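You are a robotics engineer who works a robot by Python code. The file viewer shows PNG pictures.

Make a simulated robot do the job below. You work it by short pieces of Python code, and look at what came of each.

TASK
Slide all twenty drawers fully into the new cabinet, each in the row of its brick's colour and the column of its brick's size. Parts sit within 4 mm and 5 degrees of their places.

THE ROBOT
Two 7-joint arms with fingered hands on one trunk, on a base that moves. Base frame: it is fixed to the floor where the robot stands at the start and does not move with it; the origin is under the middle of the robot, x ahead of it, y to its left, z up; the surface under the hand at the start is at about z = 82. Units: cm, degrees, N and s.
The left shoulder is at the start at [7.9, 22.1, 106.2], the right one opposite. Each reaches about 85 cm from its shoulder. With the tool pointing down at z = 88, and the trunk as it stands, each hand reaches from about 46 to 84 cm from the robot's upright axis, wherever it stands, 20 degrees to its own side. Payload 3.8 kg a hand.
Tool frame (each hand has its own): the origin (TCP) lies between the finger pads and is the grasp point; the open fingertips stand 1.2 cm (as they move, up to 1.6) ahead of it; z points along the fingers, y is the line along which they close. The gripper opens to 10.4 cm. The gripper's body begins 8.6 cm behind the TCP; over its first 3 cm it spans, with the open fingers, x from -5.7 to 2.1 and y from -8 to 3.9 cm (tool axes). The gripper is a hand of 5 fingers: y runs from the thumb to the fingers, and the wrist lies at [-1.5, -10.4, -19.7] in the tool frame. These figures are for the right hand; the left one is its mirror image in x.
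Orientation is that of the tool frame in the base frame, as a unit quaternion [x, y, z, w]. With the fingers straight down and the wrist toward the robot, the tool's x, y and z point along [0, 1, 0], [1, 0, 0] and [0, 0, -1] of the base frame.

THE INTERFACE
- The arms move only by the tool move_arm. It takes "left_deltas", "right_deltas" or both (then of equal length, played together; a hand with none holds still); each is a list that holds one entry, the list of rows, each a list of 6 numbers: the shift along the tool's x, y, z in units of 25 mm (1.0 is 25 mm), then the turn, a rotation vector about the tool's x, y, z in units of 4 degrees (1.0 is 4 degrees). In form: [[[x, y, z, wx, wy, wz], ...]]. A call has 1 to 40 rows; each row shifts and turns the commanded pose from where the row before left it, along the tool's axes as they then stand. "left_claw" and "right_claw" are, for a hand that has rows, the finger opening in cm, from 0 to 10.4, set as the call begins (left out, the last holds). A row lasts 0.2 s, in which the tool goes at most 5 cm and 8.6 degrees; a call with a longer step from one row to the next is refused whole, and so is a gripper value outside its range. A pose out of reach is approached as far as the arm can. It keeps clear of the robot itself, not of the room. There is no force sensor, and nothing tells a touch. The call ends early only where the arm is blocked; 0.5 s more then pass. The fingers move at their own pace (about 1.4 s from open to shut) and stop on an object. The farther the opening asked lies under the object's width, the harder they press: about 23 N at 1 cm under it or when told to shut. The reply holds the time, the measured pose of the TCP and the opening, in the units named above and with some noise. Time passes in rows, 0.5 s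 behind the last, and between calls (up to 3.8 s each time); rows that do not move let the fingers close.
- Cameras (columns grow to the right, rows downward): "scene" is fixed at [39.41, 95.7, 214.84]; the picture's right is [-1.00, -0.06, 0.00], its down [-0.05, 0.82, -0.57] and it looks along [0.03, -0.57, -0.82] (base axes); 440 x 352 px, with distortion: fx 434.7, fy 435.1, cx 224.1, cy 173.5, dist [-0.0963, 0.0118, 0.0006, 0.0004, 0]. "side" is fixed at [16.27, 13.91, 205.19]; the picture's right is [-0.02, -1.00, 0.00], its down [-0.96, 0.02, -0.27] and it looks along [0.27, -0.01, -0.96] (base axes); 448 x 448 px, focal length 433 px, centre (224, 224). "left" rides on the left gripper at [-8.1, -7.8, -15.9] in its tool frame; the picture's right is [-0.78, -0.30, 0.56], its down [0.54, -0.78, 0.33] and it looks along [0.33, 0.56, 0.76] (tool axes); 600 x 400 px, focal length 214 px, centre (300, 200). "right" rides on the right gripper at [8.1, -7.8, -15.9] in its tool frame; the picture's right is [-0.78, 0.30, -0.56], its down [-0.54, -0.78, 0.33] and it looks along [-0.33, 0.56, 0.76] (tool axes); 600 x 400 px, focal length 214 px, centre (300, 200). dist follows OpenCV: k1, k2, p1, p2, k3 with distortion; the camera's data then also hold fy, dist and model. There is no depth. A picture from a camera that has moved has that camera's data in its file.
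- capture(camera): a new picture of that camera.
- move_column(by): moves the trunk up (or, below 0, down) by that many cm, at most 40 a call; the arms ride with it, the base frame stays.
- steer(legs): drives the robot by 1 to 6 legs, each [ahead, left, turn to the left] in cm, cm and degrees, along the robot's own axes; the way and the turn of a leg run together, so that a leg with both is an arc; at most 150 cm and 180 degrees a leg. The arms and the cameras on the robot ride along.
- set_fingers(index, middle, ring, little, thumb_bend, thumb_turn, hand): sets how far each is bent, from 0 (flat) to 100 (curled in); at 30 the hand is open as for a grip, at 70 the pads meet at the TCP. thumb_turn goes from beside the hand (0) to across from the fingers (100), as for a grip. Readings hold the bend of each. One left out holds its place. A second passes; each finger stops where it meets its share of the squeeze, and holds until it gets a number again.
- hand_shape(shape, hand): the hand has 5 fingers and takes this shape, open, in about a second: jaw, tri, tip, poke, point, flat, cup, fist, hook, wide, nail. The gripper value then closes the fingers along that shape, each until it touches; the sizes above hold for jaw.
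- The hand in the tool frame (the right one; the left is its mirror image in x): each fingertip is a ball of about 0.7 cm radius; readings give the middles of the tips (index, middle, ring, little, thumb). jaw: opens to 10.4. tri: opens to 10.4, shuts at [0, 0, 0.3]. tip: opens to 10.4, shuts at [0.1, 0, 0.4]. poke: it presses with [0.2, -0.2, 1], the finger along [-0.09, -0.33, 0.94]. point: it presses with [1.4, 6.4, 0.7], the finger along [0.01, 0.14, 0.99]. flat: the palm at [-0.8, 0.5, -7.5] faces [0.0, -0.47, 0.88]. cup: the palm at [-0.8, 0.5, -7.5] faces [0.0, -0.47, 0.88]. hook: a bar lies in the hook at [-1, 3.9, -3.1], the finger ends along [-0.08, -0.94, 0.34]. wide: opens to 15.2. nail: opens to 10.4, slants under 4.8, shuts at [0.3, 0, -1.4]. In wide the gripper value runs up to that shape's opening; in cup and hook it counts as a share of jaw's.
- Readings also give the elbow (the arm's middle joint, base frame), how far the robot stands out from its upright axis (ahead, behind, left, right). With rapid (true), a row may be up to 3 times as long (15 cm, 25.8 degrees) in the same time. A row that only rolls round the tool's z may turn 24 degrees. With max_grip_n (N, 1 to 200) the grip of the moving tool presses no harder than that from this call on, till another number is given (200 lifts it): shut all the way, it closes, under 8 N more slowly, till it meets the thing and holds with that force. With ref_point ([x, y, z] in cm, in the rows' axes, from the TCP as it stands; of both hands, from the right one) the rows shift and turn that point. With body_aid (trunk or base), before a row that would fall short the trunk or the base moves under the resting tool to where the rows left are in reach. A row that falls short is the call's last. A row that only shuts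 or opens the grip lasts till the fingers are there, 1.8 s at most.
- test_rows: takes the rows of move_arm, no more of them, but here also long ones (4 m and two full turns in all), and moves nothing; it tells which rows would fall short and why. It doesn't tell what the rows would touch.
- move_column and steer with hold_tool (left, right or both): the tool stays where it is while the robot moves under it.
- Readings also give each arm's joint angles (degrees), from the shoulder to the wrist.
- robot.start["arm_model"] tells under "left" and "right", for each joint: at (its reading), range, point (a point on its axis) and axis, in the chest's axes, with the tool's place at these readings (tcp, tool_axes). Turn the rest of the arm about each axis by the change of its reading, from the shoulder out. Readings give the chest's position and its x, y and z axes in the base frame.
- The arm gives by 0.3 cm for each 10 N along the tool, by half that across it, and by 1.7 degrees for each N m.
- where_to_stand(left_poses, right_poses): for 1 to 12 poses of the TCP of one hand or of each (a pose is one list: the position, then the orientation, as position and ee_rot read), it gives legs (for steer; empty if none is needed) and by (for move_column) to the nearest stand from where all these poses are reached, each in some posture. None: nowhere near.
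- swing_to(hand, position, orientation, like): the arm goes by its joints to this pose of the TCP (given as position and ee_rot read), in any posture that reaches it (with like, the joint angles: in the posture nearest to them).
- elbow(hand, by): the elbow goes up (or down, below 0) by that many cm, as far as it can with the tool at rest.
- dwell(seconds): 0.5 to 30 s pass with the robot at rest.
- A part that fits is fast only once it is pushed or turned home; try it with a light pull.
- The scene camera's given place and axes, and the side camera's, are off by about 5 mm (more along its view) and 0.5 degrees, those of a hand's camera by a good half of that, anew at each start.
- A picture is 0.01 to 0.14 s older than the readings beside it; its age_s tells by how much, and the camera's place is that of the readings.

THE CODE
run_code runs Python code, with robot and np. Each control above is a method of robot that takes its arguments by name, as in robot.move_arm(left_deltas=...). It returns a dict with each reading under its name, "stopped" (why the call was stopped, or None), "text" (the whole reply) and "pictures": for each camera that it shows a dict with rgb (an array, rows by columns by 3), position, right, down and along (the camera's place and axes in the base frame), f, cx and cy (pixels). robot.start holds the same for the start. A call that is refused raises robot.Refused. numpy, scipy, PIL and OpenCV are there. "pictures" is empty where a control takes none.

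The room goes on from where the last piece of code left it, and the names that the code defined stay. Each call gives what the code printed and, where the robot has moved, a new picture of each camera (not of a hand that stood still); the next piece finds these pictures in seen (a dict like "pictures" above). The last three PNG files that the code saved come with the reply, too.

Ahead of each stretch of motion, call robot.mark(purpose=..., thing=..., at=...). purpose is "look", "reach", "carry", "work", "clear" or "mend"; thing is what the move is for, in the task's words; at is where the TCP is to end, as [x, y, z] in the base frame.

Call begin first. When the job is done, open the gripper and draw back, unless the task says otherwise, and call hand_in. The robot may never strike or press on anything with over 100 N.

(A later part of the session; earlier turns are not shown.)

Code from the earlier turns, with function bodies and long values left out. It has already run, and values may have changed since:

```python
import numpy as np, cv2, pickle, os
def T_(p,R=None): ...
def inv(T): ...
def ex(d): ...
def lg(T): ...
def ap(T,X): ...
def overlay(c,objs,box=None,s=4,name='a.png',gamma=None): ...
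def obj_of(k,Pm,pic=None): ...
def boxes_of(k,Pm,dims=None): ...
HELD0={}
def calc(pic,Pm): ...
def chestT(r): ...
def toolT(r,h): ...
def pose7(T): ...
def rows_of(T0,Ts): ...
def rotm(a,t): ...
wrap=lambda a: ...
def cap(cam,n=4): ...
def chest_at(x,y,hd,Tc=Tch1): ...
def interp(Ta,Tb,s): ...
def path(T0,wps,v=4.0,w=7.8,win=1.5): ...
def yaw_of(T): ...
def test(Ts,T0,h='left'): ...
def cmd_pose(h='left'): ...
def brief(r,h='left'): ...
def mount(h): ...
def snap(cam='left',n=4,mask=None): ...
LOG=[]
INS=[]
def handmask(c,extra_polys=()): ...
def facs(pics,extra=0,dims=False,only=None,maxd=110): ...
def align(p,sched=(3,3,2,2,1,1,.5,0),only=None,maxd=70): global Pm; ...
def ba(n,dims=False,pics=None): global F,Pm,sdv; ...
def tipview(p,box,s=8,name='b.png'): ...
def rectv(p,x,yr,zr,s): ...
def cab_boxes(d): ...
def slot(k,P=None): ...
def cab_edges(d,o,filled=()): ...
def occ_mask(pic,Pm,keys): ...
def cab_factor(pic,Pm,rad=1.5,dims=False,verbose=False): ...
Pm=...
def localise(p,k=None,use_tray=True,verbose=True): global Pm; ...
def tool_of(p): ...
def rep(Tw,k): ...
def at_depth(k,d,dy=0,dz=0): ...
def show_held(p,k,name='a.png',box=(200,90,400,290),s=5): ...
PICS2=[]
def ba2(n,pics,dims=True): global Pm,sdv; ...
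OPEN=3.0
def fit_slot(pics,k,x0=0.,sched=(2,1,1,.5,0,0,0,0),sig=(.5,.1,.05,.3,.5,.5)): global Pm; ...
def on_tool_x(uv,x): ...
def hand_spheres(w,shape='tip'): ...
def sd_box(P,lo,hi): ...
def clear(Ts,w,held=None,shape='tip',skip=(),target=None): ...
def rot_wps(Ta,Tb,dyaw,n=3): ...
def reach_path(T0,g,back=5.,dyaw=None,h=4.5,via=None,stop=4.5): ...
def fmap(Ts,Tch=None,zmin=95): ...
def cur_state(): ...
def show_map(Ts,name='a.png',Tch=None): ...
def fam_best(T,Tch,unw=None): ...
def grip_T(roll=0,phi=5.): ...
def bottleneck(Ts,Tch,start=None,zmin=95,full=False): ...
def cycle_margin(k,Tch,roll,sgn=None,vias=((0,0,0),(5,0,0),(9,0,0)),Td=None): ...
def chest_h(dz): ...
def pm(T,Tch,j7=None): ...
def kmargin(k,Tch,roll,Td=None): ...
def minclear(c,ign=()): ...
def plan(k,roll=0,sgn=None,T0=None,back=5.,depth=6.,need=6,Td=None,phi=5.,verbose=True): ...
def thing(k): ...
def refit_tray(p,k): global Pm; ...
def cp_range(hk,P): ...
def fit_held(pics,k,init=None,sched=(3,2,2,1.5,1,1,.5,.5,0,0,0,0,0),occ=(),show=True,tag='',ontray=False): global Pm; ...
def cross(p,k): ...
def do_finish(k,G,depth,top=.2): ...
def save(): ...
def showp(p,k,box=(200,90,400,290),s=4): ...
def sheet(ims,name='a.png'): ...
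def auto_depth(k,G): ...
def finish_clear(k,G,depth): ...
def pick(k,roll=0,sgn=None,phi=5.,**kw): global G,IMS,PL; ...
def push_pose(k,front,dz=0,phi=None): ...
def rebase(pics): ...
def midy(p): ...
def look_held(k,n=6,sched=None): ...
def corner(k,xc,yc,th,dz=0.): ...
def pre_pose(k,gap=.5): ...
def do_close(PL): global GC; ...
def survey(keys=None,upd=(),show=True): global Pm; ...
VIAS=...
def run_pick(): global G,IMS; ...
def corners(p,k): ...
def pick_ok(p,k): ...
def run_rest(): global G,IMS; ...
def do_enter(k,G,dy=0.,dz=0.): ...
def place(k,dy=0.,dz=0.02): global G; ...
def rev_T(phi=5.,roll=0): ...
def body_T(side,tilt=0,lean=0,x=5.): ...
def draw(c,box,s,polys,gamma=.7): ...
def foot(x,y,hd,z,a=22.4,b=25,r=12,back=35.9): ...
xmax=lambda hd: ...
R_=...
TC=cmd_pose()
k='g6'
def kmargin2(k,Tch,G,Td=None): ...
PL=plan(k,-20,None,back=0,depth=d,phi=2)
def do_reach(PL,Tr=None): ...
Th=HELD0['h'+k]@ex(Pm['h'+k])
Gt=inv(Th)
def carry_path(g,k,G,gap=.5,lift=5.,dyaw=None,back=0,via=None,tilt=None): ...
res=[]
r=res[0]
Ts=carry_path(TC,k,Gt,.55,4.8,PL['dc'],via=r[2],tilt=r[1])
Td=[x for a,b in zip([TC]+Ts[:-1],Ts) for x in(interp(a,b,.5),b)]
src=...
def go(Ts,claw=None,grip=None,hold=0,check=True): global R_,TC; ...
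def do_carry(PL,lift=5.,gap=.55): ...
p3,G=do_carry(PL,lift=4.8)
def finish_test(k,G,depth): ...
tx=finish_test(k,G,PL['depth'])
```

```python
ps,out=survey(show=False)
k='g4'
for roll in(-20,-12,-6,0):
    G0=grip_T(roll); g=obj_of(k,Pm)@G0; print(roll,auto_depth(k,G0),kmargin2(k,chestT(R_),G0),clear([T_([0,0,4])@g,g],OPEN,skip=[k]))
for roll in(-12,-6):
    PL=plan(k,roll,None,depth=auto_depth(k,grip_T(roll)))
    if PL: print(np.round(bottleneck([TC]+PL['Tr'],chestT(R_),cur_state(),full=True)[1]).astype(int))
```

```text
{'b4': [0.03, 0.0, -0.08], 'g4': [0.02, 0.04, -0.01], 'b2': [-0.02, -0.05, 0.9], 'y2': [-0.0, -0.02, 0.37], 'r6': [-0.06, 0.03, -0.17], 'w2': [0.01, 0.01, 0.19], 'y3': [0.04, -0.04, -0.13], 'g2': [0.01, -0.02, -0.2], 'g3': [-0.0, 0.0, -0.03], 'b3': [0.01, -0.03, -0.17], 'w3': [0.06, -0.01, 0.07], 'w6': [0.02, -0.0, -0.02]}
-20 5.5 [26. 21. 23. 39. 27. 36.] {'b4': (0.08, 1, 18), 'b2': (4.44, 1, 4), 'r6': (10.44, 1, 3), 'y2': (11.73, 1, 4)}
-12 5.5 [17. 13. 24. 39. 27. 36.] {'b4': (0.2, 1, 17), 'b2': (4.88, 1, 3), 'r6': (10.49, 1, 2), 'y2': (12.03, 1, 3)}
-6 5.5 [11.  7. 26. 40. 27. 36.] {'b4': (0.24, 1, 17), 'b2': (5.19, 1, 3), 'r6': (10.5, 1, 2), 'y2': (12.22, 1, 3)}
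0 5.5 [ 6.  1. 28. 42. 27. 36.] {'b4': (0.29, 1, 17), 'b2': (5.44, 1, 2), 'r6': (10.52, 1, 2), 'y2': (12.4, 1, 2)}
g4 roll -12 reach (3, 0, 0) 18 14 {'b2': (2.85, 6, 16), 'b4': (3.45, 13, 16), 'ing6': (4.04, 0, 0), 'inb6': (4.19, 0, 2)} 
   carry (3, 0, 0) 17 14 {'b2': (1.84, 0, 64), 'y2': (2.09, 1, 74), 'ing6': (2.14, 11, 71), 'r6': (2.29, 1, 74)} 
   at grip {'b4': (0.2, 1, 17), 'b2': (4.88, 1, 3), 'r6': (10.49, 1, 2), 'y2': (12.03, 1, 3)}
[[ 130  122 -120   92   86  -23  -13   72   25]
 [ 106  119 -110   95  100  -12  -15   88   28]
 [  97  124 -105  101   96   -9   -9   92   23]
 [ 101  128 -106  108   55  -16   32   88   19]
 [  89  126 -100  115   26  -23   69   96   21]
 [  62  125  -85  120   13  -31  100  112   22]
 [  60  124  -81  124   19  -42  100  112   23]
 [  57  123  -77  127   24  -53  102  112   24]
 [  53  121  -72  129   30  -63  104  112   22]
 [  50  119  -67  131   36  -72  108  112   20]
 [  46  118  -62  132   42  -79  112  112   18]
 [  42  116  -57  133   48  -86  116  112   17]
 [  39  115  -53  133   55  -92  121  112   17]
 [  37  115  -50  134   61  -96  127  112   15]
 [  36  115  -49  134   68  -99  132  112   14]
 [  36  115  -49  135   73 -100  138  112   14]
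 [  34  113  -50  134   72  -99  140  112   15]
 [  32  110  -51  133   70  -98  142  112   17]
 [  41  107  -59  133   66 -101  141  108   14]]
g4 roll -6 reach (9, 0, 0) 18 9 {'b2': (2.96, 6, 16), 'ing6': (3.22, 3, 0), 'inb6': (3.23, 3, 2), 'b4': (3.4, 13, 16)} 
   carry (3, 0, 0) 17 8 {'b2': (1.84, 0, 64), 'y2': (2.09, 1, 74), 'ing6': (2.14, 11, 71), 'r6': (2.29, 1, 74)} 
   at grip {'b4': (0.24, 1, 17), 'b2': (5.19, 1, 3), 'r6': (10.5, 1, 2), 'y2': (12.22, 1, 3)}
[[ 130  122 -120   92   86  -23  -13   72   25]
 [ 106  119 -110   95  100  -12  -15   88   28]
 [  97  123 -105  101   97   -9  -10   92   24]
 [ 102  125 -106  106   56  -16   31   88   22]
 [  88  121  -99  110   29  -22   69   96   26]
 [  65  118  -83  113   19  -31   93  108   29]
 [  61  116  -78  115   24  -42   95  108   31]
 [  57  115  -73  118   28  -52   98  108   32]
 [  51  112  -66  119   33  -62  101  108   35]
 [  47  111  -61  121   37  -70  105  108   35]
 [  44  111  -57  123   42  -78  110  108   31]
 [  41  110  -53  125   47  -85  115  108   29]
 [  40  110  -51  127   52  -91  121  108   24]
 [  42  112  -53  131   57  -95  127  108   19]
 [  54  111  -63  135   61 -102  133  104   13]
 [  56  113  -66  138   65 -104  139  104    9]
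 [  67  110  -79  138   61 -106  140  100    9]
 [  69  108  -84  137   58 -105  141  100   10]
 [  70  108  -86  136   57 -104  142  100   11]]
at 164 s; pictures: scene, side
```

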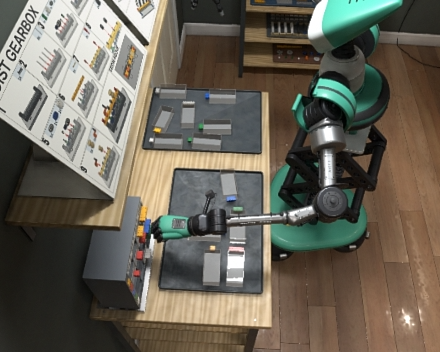

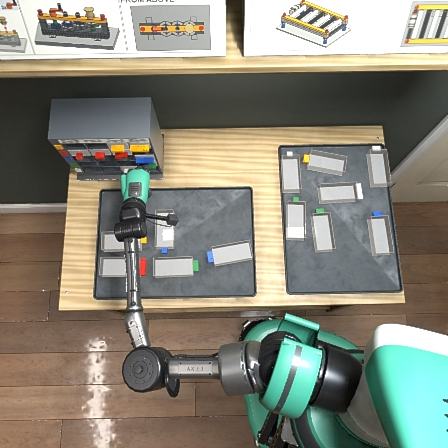

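```python
src='''
def pick_ok(p,k):
    tp=ap(inv(obj_of(k,Pm))@tool_of(p),p['tips'][[0,4]])
    return abs(tp[1,1])<(.35 if k[1]=='2' else .5) and 1.28<tp[1,2]<1.85 and tp[1,0]<-2.3 and tp[0,0]>.8
def run_pick():
    global G,IMS
    k=PL['k']; p1=do_reach(PL); IMS=[showp(p1,k)]; sheet(IMS)
    if not pick_ok(p1,k): print('CHECK THE PICK POSE'); return False
    return run_rest()
def run_rest():
    global G,IMS
    k=PL['k']; p2=do_close(PL); IMS=[showp(p2,k)]; sheet(IMS); p3,G=do_carry(PL); corners(p3,k); IMS=[showp(p2,k),showp(p3,k)]; sheet(IMS); return True
def run_place(dy=0,dz=.04):
    k=PL['k']; PL['depth']=auto_depth(k,G); tx=finish_test(k,G,PL['depth']); print(PL['depth'],tx)
    if tx.startswith('every'): return place(k,dy,dz)
'''
open('lib33.py','w').write(src); exec(src)
G0=grip_T(-12,4); PL=plan(k,-12,None,depth=auto_depth(k,G0),phi=4); g=PL['g']; print(clear([T_([0,0,4])@g,g],2.6,skip=[k]))
PL['open']=2.6; PL['up']=.03
run_pick()
```

```text
g4 roll -12 reach (3, 0, 0) 18 14 {'b2': (2.87, 6, 16), 'b4': (3.49, 13, 16), 'ing6': (4.04, 0, 0), 'inb6': (4.19, 0, 2)} 
   carry (3, 0, 0) 17 14 {'b2': (1.84, 0, 64), 'y2': (2.09, 1, 74), 'ing6': (2.14, 11, 71), 'r6': (2.29, 1, 74)} 
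   at grip {'b4': (0.21, 1, 17), 'b2': (4.85, 1, 3), 'r6': (10.44, 1, 3), 'y2': (11.98, 1, 3)}
{'b4': (0.32, 1, 18), 'b2': (4.94, 1, 3), 'r6': (10.59, 1, 3), 'y2': (12.09, 1, 4)}
  t 167.7 rows 18 w 2.44 err [-0.07  0.04 -0.05  0.13  0.    0.15] q [  87  104 -103  131   58 -109  136] elb [ 18  31 115] ch 115.11
loc 96left [ 0.084  0.003  0.001  0.047  0.002 -0.013] sd [0.006 0.008 0.013] [] tool-cmd [-0.   -0.06  0.02  0.14  0.03  0.18]
refit [ 0.04 -0.04  0.06] index [ 1.39 -0.03  1.87] thumb [-2.62  0.09  1.6 ] tips [[-0.02, 1.97, 0.31], [0.02, -2.05, 0.32]]
  t 169.0 rows 1 w 1.5 err [-0.07  0.06 -0.02  0.13  0.    0.15] q [  87  104 -103  131   58 -109  136] elb [ 18  31 115] ch 115.11
  [0.09, 1.37, 0.37] [0.01, -1.39, 0.31]
held g4 [ 0.176 -0.038  0.051  0.258 -0.303 -0.263] cp [-0.03  0.02  0.35] rms [8.0] [1647]
carry (3, 0, 0) {'b2': (1.96, 0, 64), 'ing6': (2.06, 11, 70), 'y2': (2.24, 1, 74), 'r6': (2.35, 1, 74)}
  t 172.8 rows 17 w 1.49 err [-0.14  0.07 -0.05  0.03 -0.18 -0.15] q [ 86 119 -92  89 102 -35 -25] elb [ 10  31 117] ch 115.08
  [0.09, 1.37, 0.37] [0.01, -1.39, 0.31]
loc 98left [ 0.074 -0.019  0.074  0.117 -0.005 -0.08 ] sd [0.021 0.031 0.014] [('cab', 19, 0.07)] tool-cmd [-0.07 -0.02 -0.02 -0.06 -0.16 -0.16]
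held g4 [ 0.161 -0.118  0.059 -0.444  1.241  0.076] cp [-0.09  0.06  0.31] rms [6.0] [1777]
rear [-0.89 -0.28 -0.03] front [-11.83   0.97   0.09] ypr [-6.54  0.65 -0.88]
corners [[-0.61, 2.27, 0.07], [-1.2, -2.88, 0.15], [-0.57, 2.32, 3.37], [-1.16, -2.84, 3.45]]
at 173 s; pictures: scene, left, side, a.png
```

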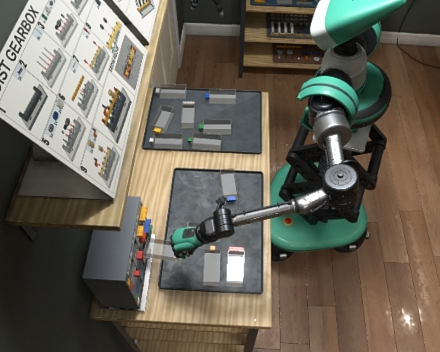

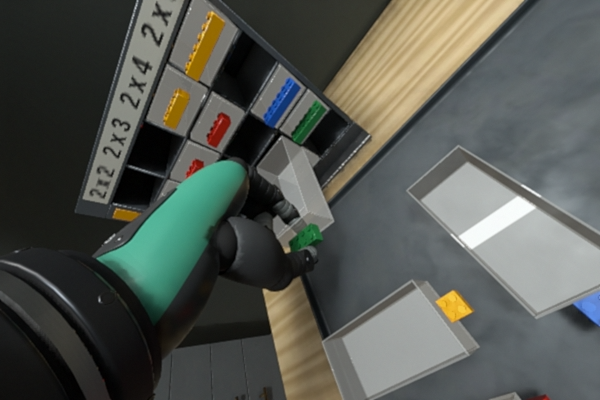

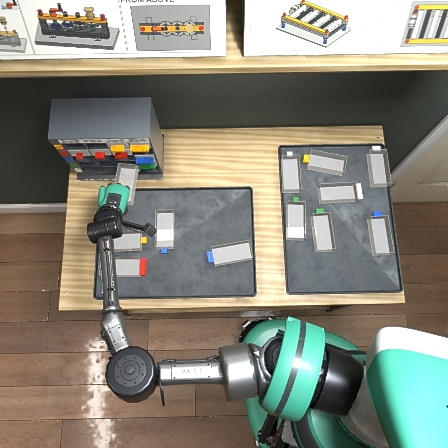

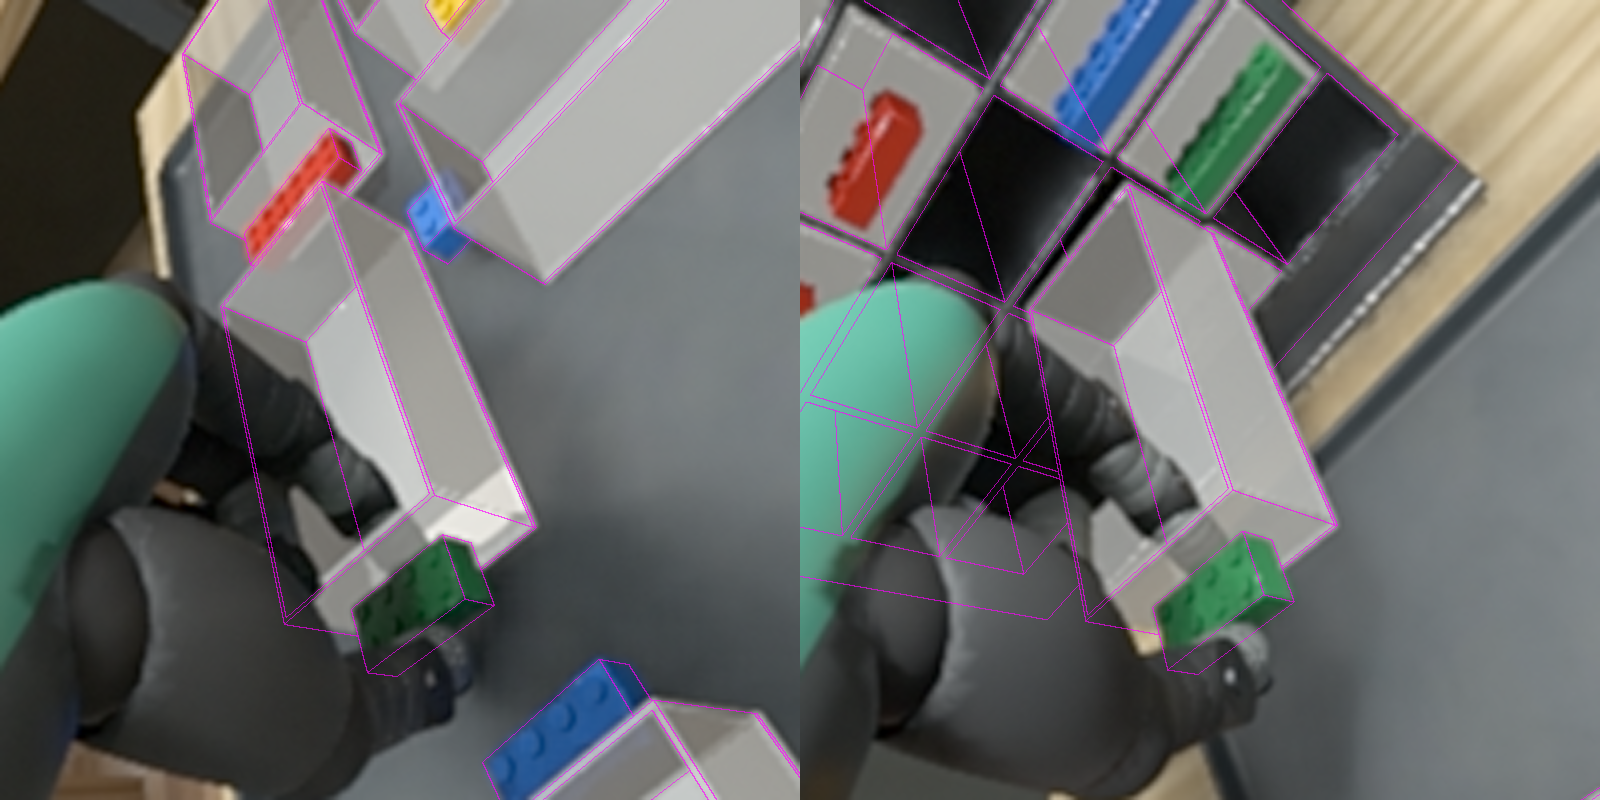

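```python
ok=run_place()
if ok:
    ps,out=survey(show=False)
    k='b4'
    for roll in(-10,0,10):
        G0=grip_T(roll); g=obj_of(k,Pm)@G0; print(roll,auto_depth(k,G0),kmargin2(k,chestT(R_),G0),clear([T_([0,0,4])@g,g],OPEN,skip=[k]))
    PL=plan(k,0,None,depth=auto_depth(k,grip_T(0)))
```

```text
5.7 every row is in reach
  t 174.2 rows 4 w 1.52 err [ 0.01  0.07  0.25 -0.45 -0.12  0.15] q [ 85 116 -91  87 100 -33 -22] elb [ 12  31 117] ch 115.08
  [0.09, 1.37, 0.37] [0.01, -1.39, 0.31]
loc 99left [-0.059 -0.046  0.014 -0.051 -0.004 -0.022] sd [0.02  0.029 0.013] [('cab', 18, 0.05)] tool-cmd [ 0.02  0.04  0.19 -0.44 -0.09  0.17]
held g4 [ 0.147 -0.114  0.061 -0.318  1.268 -1.103] cp [-0.07  0.04  0.31] rms [6.1] [1532]
rear [ 0.91  0.03 -0.09] front [-10.03   1.29  -0.14] ypr [-6.58 -0.26  0.25]
ENTERED [[1.2, 2.61, 1.71], [0.61, -2.55, 1.69]]
  t 175.5 rows 4 w 1.52 err [-0.06  0.07  0.01 -0.01 -0.1  -0.1 ] q [ 79 108 -85  83  87 -35  -2] elb [ 16  31 117] ch 115.08
  t 178.2 rows 7 w 3.05 err [ 0.1   0.03  0.11  0.05 -0.16  0.16] q [ 101  122 -106   88  119  -23  -36] elb [  9  31 113] ch 115.08
in slot g4 [-5.36 -0.09 -0.09  0.13 -1.61  0.78] sd [0.1  0.03 0.08] [531]
  t 179.6 rows 5 w 2.93 err [ 0.09 -0.13  0.06 -0.03 -0.08  0.17] q [ 104  110 -108   76  122  -24  -36] elb [ 15  31 113] ch 114.92
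tip [-0.09, 1.91, 0.3] front by finger [-0.19  0.08  1.6 ]
in slot g4 [-0.27  0.03  0.   -0.04  0.16 -0.  ] sd [0.07 0.03 0.05] [183]
{'b4': [0.03, 0.01, -0.09], 'b2': [0.01, 0.01, 0.08], 'y2': [0.02, -0.03, 0.48], 'r6': [-0.04, -0.01, -0.49], 'w2': [0.01, 0.0, 0.17], 'y3': [0.04, -0.03, -0.13], 'g2': [0.01, -0.02, -0.21], 'g3': [-0.01, 0.0, -0.02], 'b3': [0.01, -0.04, -0.17], 'w3': [0.05, -0.01, 0.06], 'w6': [0.02, -0.0, -0.03]}
-10 5.5 [21. 17. 25. 40. 26. 33.] {'b2': (6.24, 1, 20), 'r6': (12.32, 1, 20), 'y2': (13.65, 1, 20), 'g2': (18.9, 1, 3)}
0 5.5 [26. 23. 28. 42. 26. 33.] {'b2': (5.68, 1, 20), 'r6': (12.19, 1, 20), 'y2': (13.21, 1, 20), 'g2': (18.85, 1, 3)}
10 5.5 [32. 29. 32. 41. 26. 33.] {'b2': (5.12, 1, 20), 'r6': (12.02, 1, 20), 'y2': (12.76, 1, 20), 'iny6': (17.23, 1, 25)}
b4 roll 0 reach (0, 0, 0) 16 22 {'b2': (2.85, 7, 16), 'ing4': (4.14, 0, 0), 'inr4': (4.68, 0, 4), 'y2': (4.72, 3, 16)} 
   carry (0, 0, 0) 14 20 {'inb6': (2.73, 8, 75), 'ing4': (2.75, 8, 74), 'ing6': (2.93, 8, 74), 'inr4': (3.33, 8, 75)} 
   at grip {'b2': (5.68, 1, 20), 'r6': (12.19, 1, 20), 'y2': (13.21, 1, 20), 'g2': (18.85, 1, 3)}
at 180 s; pictures: scene, left, side, a.png
```

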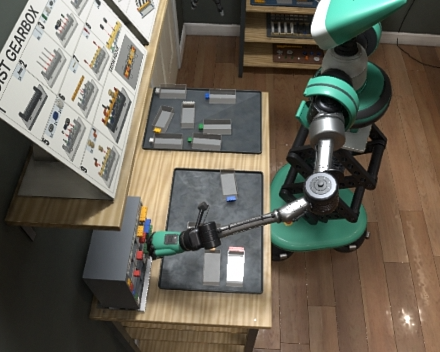

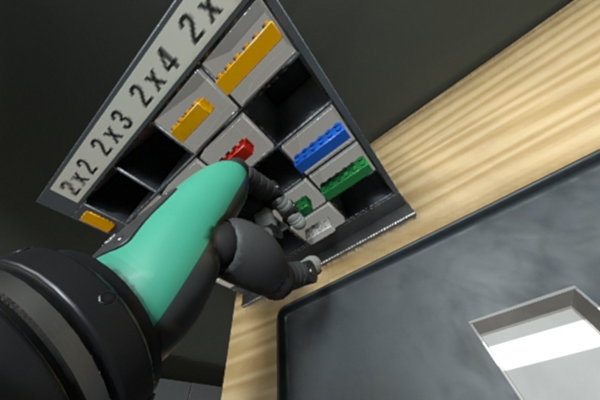

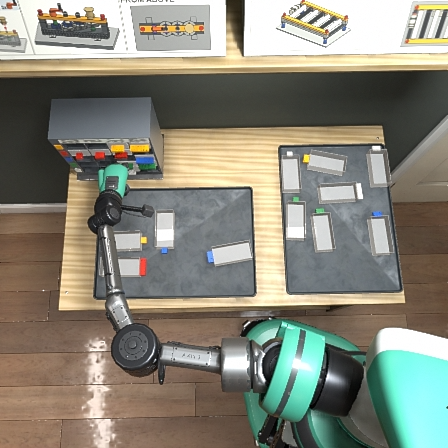

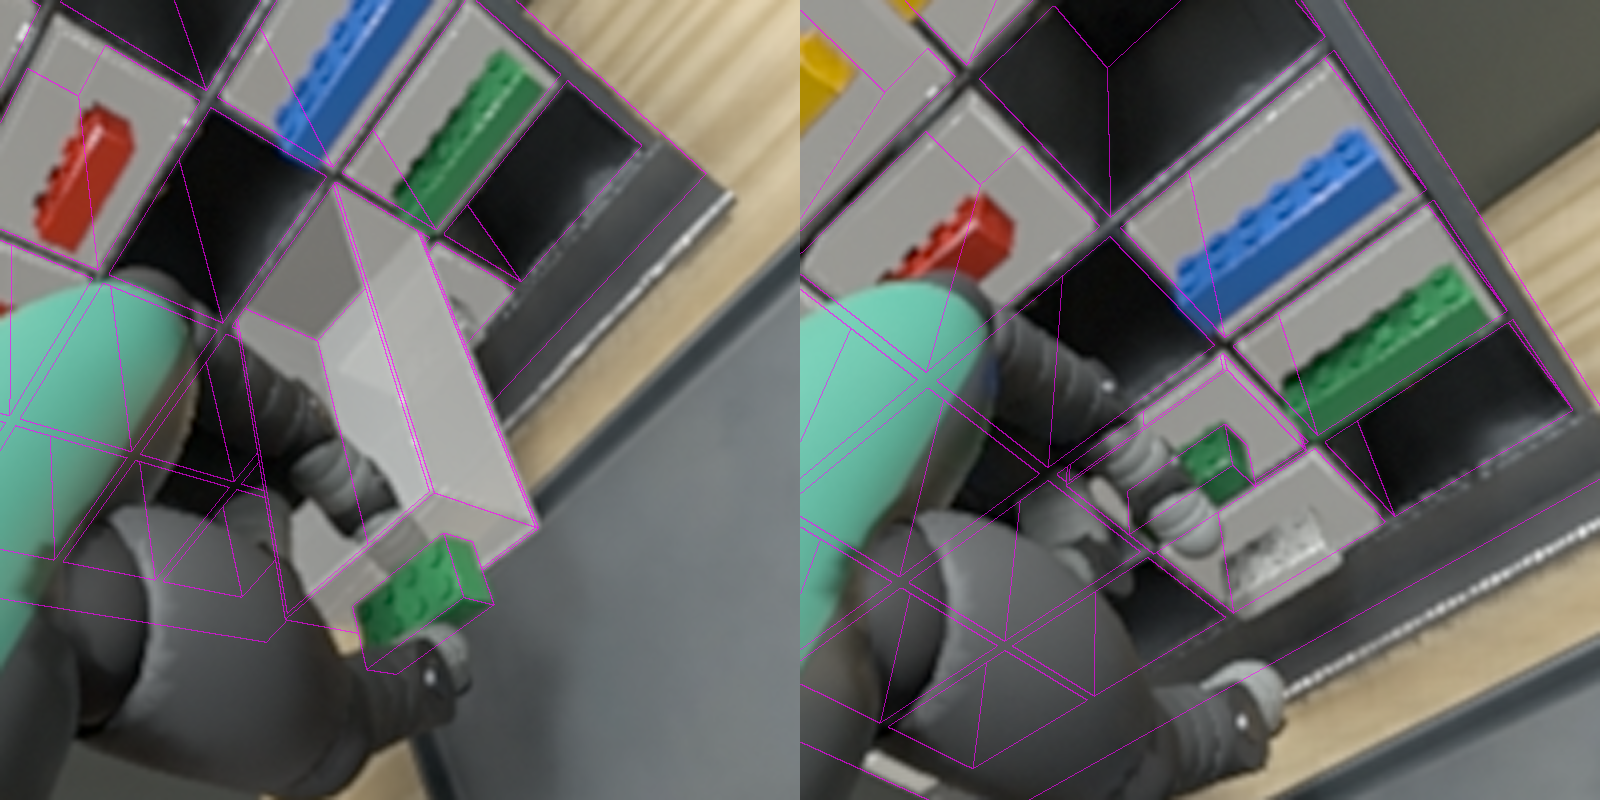

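```python
PL['open']=2.8; PL['up']=.05
run_pick()
```

```text
t 183.2 rows 16 w 2.74 err [-0.01  0.04  0.12  0.3  -0.17  0.12] q [ 104  124 -112  112  124  -67  -86] elb [  8  31 112] ch 114.93
loc 104left [-0.06  -0.055  0.008  0.037  0.011  0.007] sd [0.037 0.039 0.031] [] tool-cmd [ 0.03  0.11  0.1   0.25 -0.18  0.13]
refit [0.03 0.03 0.17] index [1.67 0.02 1.78] thumb [-2.58  0.02  1.48] tips [[0.03, 2.08, 0.4], [0.01, -2.18, 0.35]]
  t 184.7 rows 1 w 1.3 err [ 0.02  0.05  0.1   0.29 -0.05  0.01] q [ 104  124 -112  112  124  -67  -86] elb [  7  31 112] ch 114.93
  [-0.06, 1.19, 0.47] [0.01, -1.62, 0.37]
held b4 [ 0.092 -0.038  0.029  0.409 -0.359 -2.576] cp [-0.02 -0.07  0.37] rms [9.4] [1772]
carry (0, 0, 0) {'ing4': (2.74, 9, 74), 'inb6': (2.82, 8, 75), 'inr4': (3.0, 9, 75), 'ing6': (3.0, 8, 74)}
  t 188.2 rows 15 w 1.37 err [-0.08 -0.01  0.06 -0.02  0.07 -0.08] q [ 95 118 -90  81 111 -49 -29] elb [ 11  32 115] ch 114.95
  [-0.06, 1.19, 0.47] [0.01, -1.62, 0.37]
loc 106left [ 0.109 -0.005 -0.019  0.01   0.005  0.01 ] sd [0.033 0.03  0.015] [('cab', 18, 0.07)] tool-cmd [-0.11 -0.    0.11 -0.02  0.   -0.15]
held b4 [ 0.002 -0.029  0.029  0.008  0.379 -0.51 ] cp [-0.02 -0.14  0.36] rms [7.0] [1705]
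rear [-0.91  0.1  -0.01] front [-11.88   1.02  -0.03] ypr [-4.79 -0.08 -0.44]
corners [[-0.69, 2.67, 0.11], [-1.13, -2.5, 0.15], [-0.7, 2.7, 3.41], [-1.13, -2.47, 3.45]]
at 188 s; pictures: scene, left, side, a.png
```

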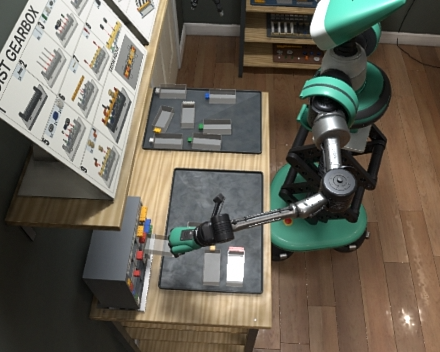

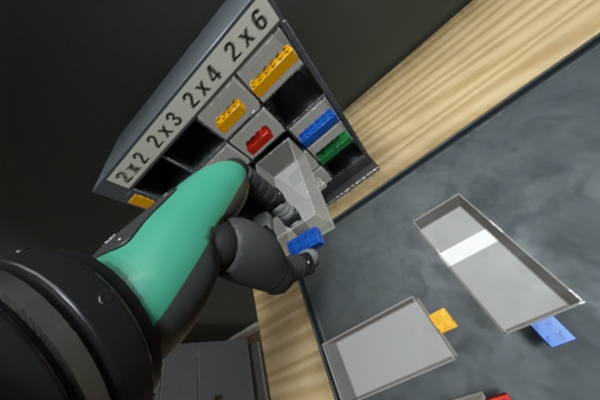

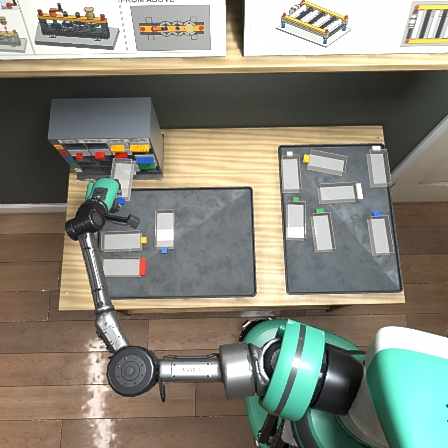

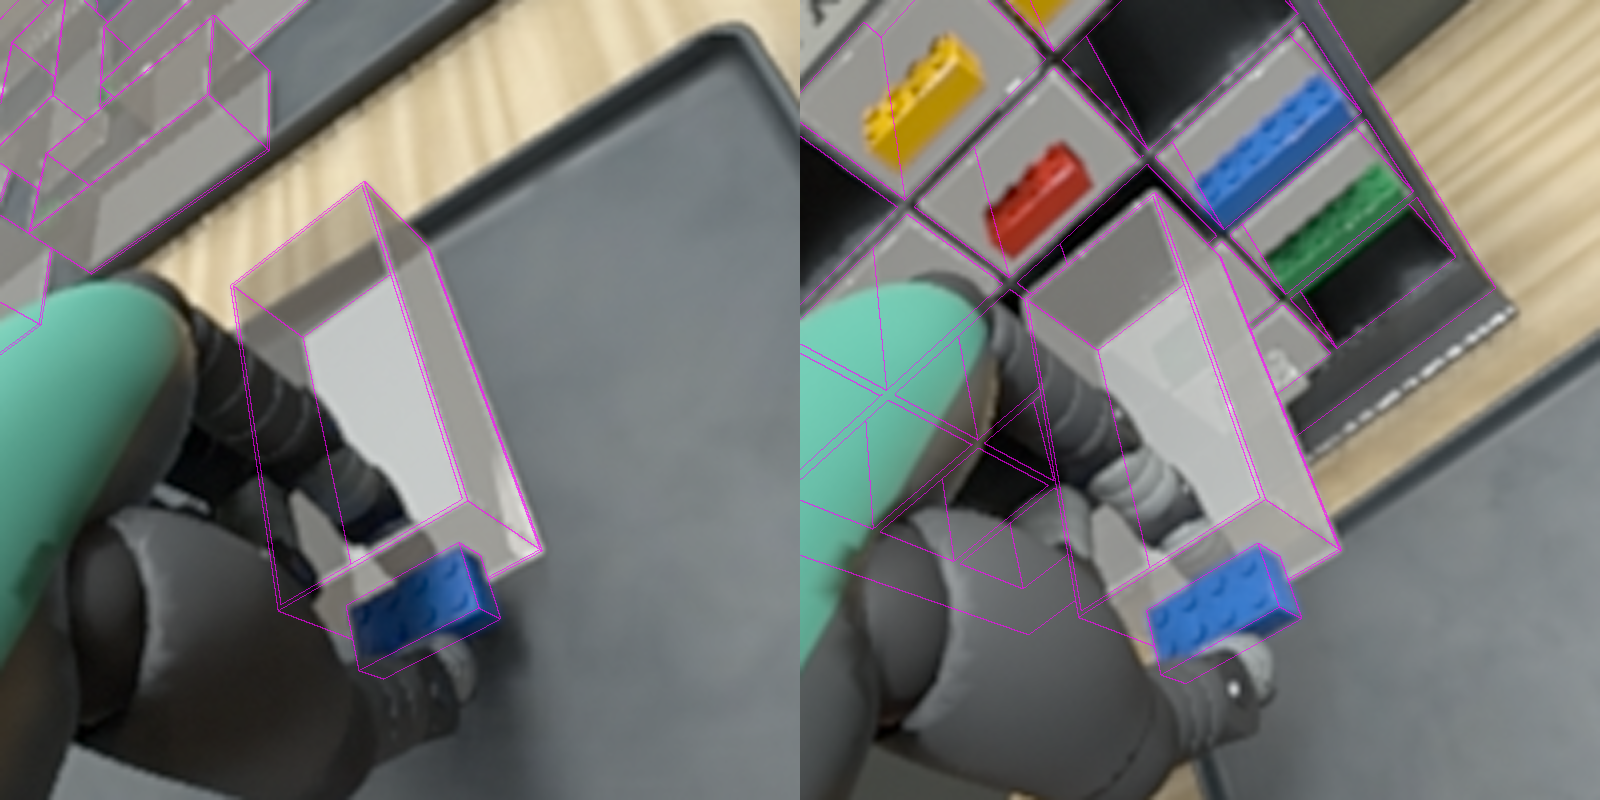

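```python
def preview(k,rolls=(-20,-12,-6,0,8),phi=5.):
    for roll in rolls:
        G0=grip_T(roll,phi); g=obj_of(k,Pm)@G0; print(k,roll,auto_depth(k,G0),kmargin2(k,chestT(R_),G0),list(clear([T_([0,0,4])@g,g],2.8,skip=[k]).items())[:2])
ok=run_place()
if ok:
    ps,out=survey(show=False)
    for j in('b2','y2','r6'): preview(j)
```

```text
5.5 every row is in reach
  t 189.7 rows 5 w 1.31 err [-0.1   0.17  0.05 -0.17 -0.12  0.09] q [ 95 114 -89  77 111 -49 -29] elb [ 13  31 115] ch 114.95
  [-0.06, 1.19, 0.47] [0.01, -1.62, 0.37]
loc 107left [ 0.116 -0.044 -0.025  0.029 -0.01   0.042] sd [0.032 0.034 0.014] [('cab', 17, 0.03)] tool-cmd [-0.08  0.17  0.05 -0.2  -0.02  0.03]
held b4 [-0.014 -0.013  0.033  0.193  0.866 -1.56 ] cp [-0.   -0.14  0.35] rms [6.8] [1524]
rear [0.99 0.   0.06] front [-9.95  1.2   0.12] ypr [-6.23  0.31  0.18]
ENTERED [[1.27, 2.58, 1.86], [0.71, -2.58, 1.84]]
  t 190.9 rows 4 w 1.3 err [ 0.17  0.05  0.03 -0.25 -0.16  0.16] q [ 91 107 -86  74 105 -46 -17] elb [ 16  31 115] ch 114.95
  t 193.8 rows 8 w 3.3 err [-0.12 -0.03  0.05  0.09 -0.12 -0.1 ] q [ 111  128 -106   92  116  -24  -38] elb [  6  30 110] ch 114.92
in slot b4 [-5.93  0.01 -0.03  0.05 -1.73  0.04] sd [0.14 0.04 0.07] [453]
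  t 195.2 rows 5 w 2.89 err [ 0.1  -0.12  0.04  0.03 -0.22 -0.04] q [ 115  116 -110   80  118  -23  -38] elb [ 13  31 111] ch 114.92
tip [0.01, 1.95, 0.41] front by finger [-0.07  0.19  1.52]
in slot b4 [-0.37  0.01  0.   -0.04  0.07 -0.08] sd [0.09 0.04 0.05] [222]
{'b2': [0.01, 0.0, 0.12], 'y2': [0.02, -0.04, 0.53], 'r6': [-0.04, -0.05, -0.59], 'w2': [0.01, 0.01, 0.2], 'y3': [0.04, -0.03, -0.14], 'g2': [0.01, -0.02, -0.2], 'g3': [-0.0, 0.0, -0.01], 'b3': [0.01, -0.03, -0.16], 'w3': [0.05, -0.01, 0.06], 'w6': [0.02, -0.0, -0.02]}
b2 -20 5.7 [14. 13. 31. 37. 34. 20.] [('r6', (4.39, 1, 16)), ('y2', (4.46, 1, 10))]
b2 -12 5.6 [14. 14. 35. 26. 34. 20.] [('y2', (3.89, 1, 10)), ('r6', (4.4, 1, 16))]
b2 -6 5.5 [14. 14. 29. 14. 34. 20.] [('y2', (3.36, 1, 11)), ('r6', (4.18, 1, 13))]
b2 0 5.5 [ 15.  15.  17. -50.  34.  20.] [('y2', (2.71, 1, 11)), ('r6', (3.59, 1, 13))]
b2 8 5.5 [ 15.  15. -50. -50.  34.  20.] [('y2', (1.84, 1, 11)), ('r6', (2.84, 1, 13))]
y2 -20 6.5 [34. 30. 34. 35. 32. 15.] [('b2', (-0.92, 1, 18)), ('r6', (3.55, 1, 10))]
y2 -12 6.5 [35. 32. 37. 23. 32. 15.] [('b2', (-0.92, 1, 18)), ('r6', (2.94, 1, 10))]
y2 -6 6.5 [36. 31. 27. 10. 32. 15.] [('b2', (-0.92, 1, 18)), ('r6', (2.45, 1, 11))]
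y2 0 6.5 [ 35.  31.  13. -50.  32.  15.] [('b2', (-0.93, 1, 18)), ('r6', (1.89, 1, 11))]
y2 8 6.5 [ 32.  28. -50. -50.  32.  15.] [('b2', (-0.93, 1, 18)), ('r6', (1.15, 1, 11))]
r6 -20 5.5 [31. 26. 24. 39. 21. 29.] [('b2', (2.79, 1, 19)), ('y2', (3.0, 1, 3))]
r6 -12 5.5 [29. 24. 23. 39. 21. 29.] [('b2', (3.18, 1, 18)), ('y2', (3.47, 1, 3))]
r6 -6 5.5 [25. 21. 24. 39. 21. 29.] [('b2', (3.33, 1, 18)), ('y2', (3.77, 1, 2))]
r6 0 5.5 [22. 17. 25. 39. 21. 29.] [('b2', (3.48, 1, 18)), ('y2', (3.99, 1, 2))]
r6 8 5.5 [18. 15. 27. 40. 21. 29.] [('b2', (3.67, 1, 18)), ('y2', (4.29, 0, 0))]
at 195 s; pictures: scene, left, side, a.png
```

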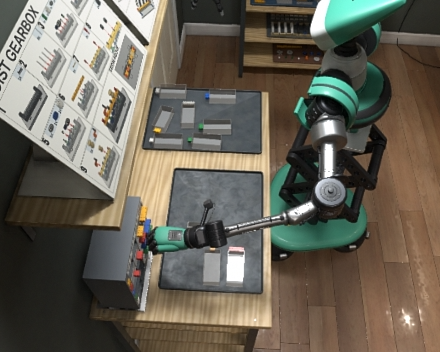

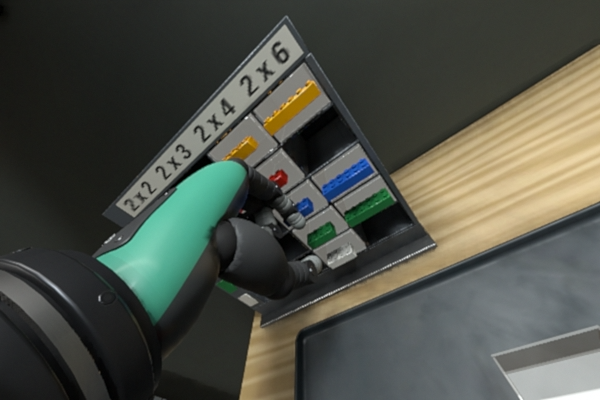

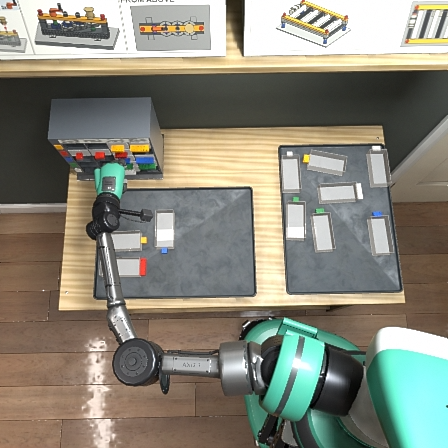

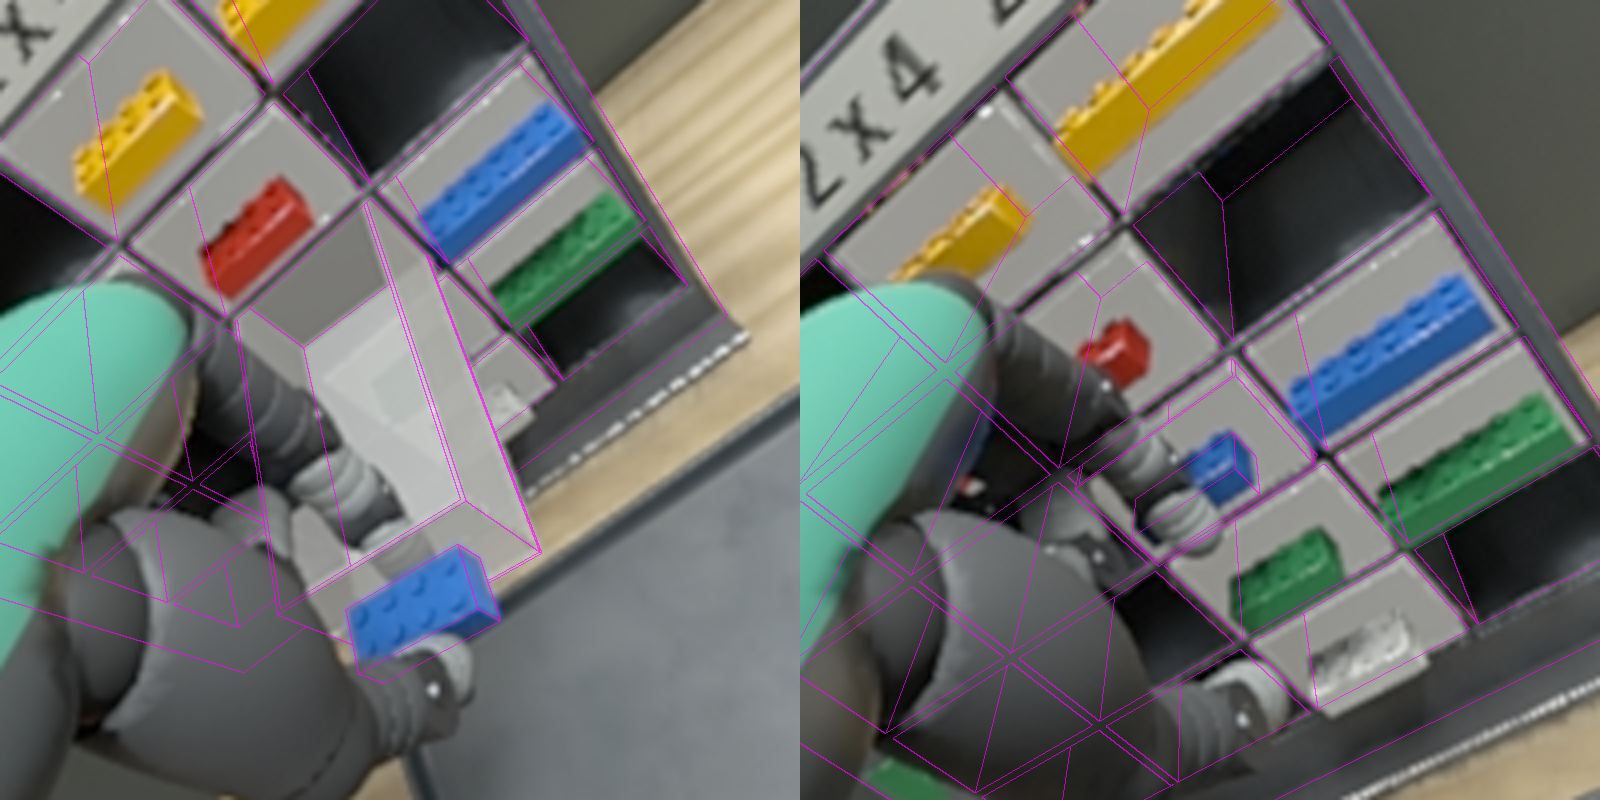

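```python
p=PICS2[-1]; print(p['id'])
for j in('b4','g4','w4','r4','b6','g6','y6'):
    fit_slot([p],j,0,sched=(.5,0,0,0,0,0),sig=(.5,.08,.03,.2,.2,.3))
im=overlay(calc(p,Pm),[(slot(j)@T_([-.08,0,0]),boxes_of(j,Pm)[5:]) for j in INS],(260,120,400,270),7,None,gamma=.7); sheet([im])
```

```text
109left
in slot b4 [-0.14  0.07  0.   -0.03  0.   -0.01] sd [0.1  0.03 0.03] [208]
in slot g4 [-0.03  0.04 -0.01 -0.01 -0.02 -0.18] sd [0.04 0.02 0.03] [624]
in slot w4 [-0.03  0.06 -0.    0.02  0.01 -0.09] sd [0.03 0.02 0.03] [598]
in slot r4 [-0.12  0.05  0.   -0.05 -0.01  0.05] sd [0.11 0.04 0.03] [197]
in slot b6 [-0.03  0.08  0.01  0.07  0.   -0.11] sd [0.05 0.01 0.02] [1126]
in slot g6 [-0.05  0.07  0.01  0.1  -0.04 -0.26] sd [0.04 0.01 0.03] [833]
in slot y6 [-0.2   0.07  0.02  0.1  -0.14 -0.18] sd [0.04 0.01 0.  ] [1506]
at 195 s; pictures: a.png
```

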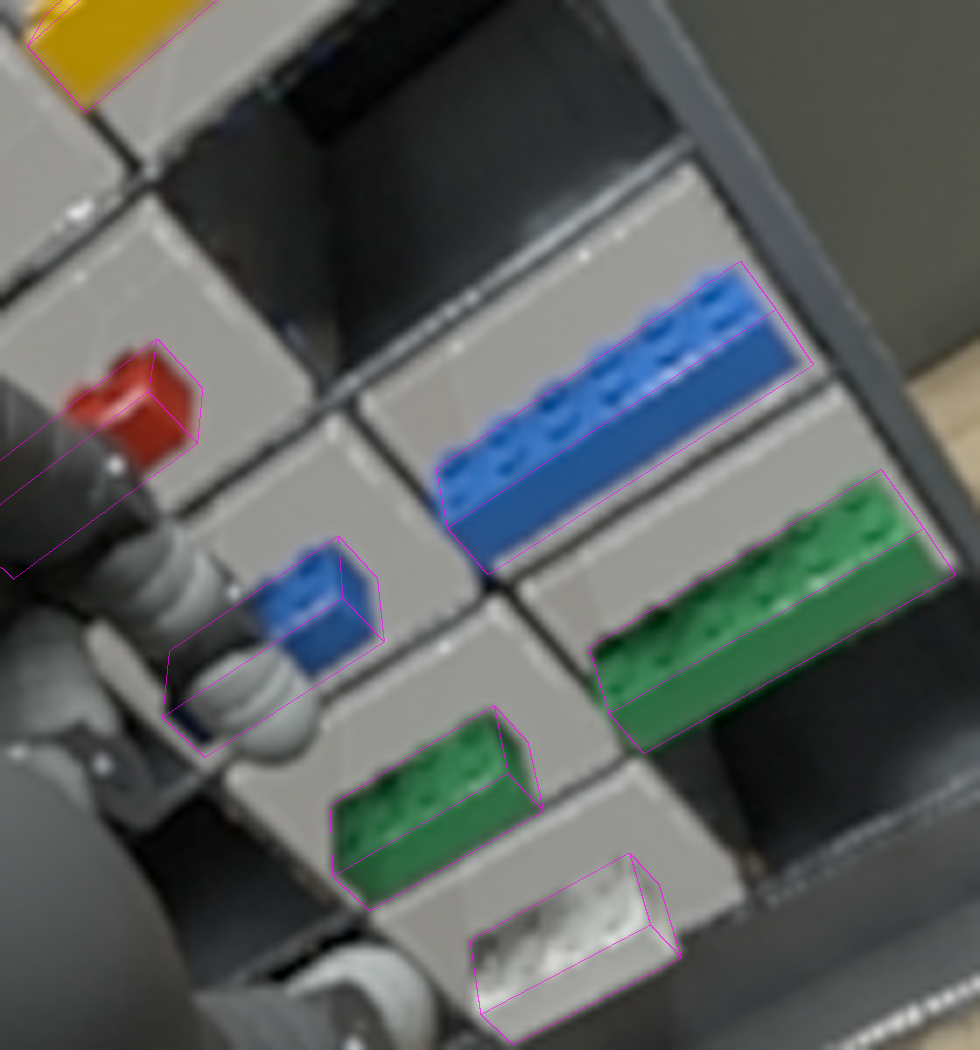

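```python
src='''
def prep(k,roll,sgn=None,phi=5.,opn=2.8,up=.05,**kw):
    global PL
    G0=grip_T(roll,phi); d=auto_depth(k,G0); print('depth',d,finish_clear(k,G0,d)); PL=plan(k,roll,sgn,depth=d,phi=phi,**kw)
    if PL: PL['open']=opn; PL['up']=up
    return PL is not None
def fit_home(p,k): return fit_slot([p],k,0,sched=(.5,0,0,0,0,0),sig=(.5,.08,.03,.2,.2,.3))
'''
open('lib34.py','w').write(src); exec(src)
k='b2'
if prep(k,-12): run_pick()
```

```text
depth 5.6 {'inr2': (0.2, 4, 3), 'cab': (1.35, 4, 0), 'inr3': (2.51, 0, 4), 'iny4': (5.95, 0, 6)}
b2 roll -12 reach (3, 0, 0) 10 7 {'inb4': (4.18, 0, 0), 'inr4': (4.35, 0, 2), 'inb6': (4.91, 0, 0), 'y2': (4.98, 2, 16)} 
   carry (0, 0, 0) 11 18 {'y2': (2.75, 0, 32), 'inr2': (3.68, 5, 75), 'inr3': (3.96, 5, 73), 'cab': (4.24, 5, 74)} 
   at grip {'y2': (3.89, 1, 10), 'r6': (4.39, 1, 16), 'ing6': (18.69, 0, 4), 'inb6': (18.72, 0, 9)}
  t 197.7 rows 10 w 2.9 err [ 0.01 -0.04  0.09 -0.19 -0.08  0.1 ] q [  88  139 -109  126   48  -28   28] elb [  0  29 117] ch 115.37
loc 112left [-0.108 -0.122  0.107  0.004 -0.004  0.017] sd [0.02  0.013 0.02 ] [('cab', 26, 0.06)] tool-cmd [ 0.07 -0.01  0.15 -0.12 -0.17 -0.01]
refit [0.01 0.05 0.1 ] index [ 1.5  -0.01  1.69] thumb [-2.84  0.03  1.49] tips [[-0.02, 2.05, 0.45], [-0.03, -2.29, 0.27]]
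  t 199.2 rows 1 w 1.56 err [ 0.02 -0.05  0.13 -0.19 -0.08  0.1 ] q [  88  139 -109  126   48  -28   28] elb [  0  29 117] ch 115.37
  [0.01, 1.29, 0.35] [0.07, -1.53, 0.33]
held b2 [ 0.198 -0.024  0.136  0.536  0.17  -0.517] cp [-0.    0.06  0.26] rms [5.9] [1656]
carry (0, 0, 0) {'y2': (2.94, 0, 32), 'inr2': (3.56, 5, 75), 'inr3': (3.85, 5, 73), 'cab': (4.24, 5, 74)}
  t 201.8 rows 11 w 1.45 err [ 0.1   0.04  0.02 -0.21  0.    0.29] q [ 95 109 -90  56 118 -50 -54] elb [ 15  31 114] ch 114.68
  [0.03, 1.39, 0.42] [0.07, -1.53, 0.33]
loc 114left [ 0.121 -0.062  0.039 -0.06  -0.068  0.039] sd [0.019 0.023 0.014] [('cab', 21, 0.15)] tool-cmd [ 0.09  0.12  0.02 -0.2  -0.04  0.14]
held b2 [ 0.175 -0.053  0.138  0.025  1.268  0.206] cp [-0.02  0.07  0.25] rms [5.2] [1647]
rear [-0.74 -0.09  0.07] front [-11.68   1.15   0.09] ypr [-6.47  0.13 -0.55]
corners [[-0.46, 2.47, 0.19], [-1.04, -2.68, 0.24], [-0.44, 2.51, 3.48], [-1.03, -2.65, 3.53]]
at 202 s; pictures: scene, left, side, a.png
```

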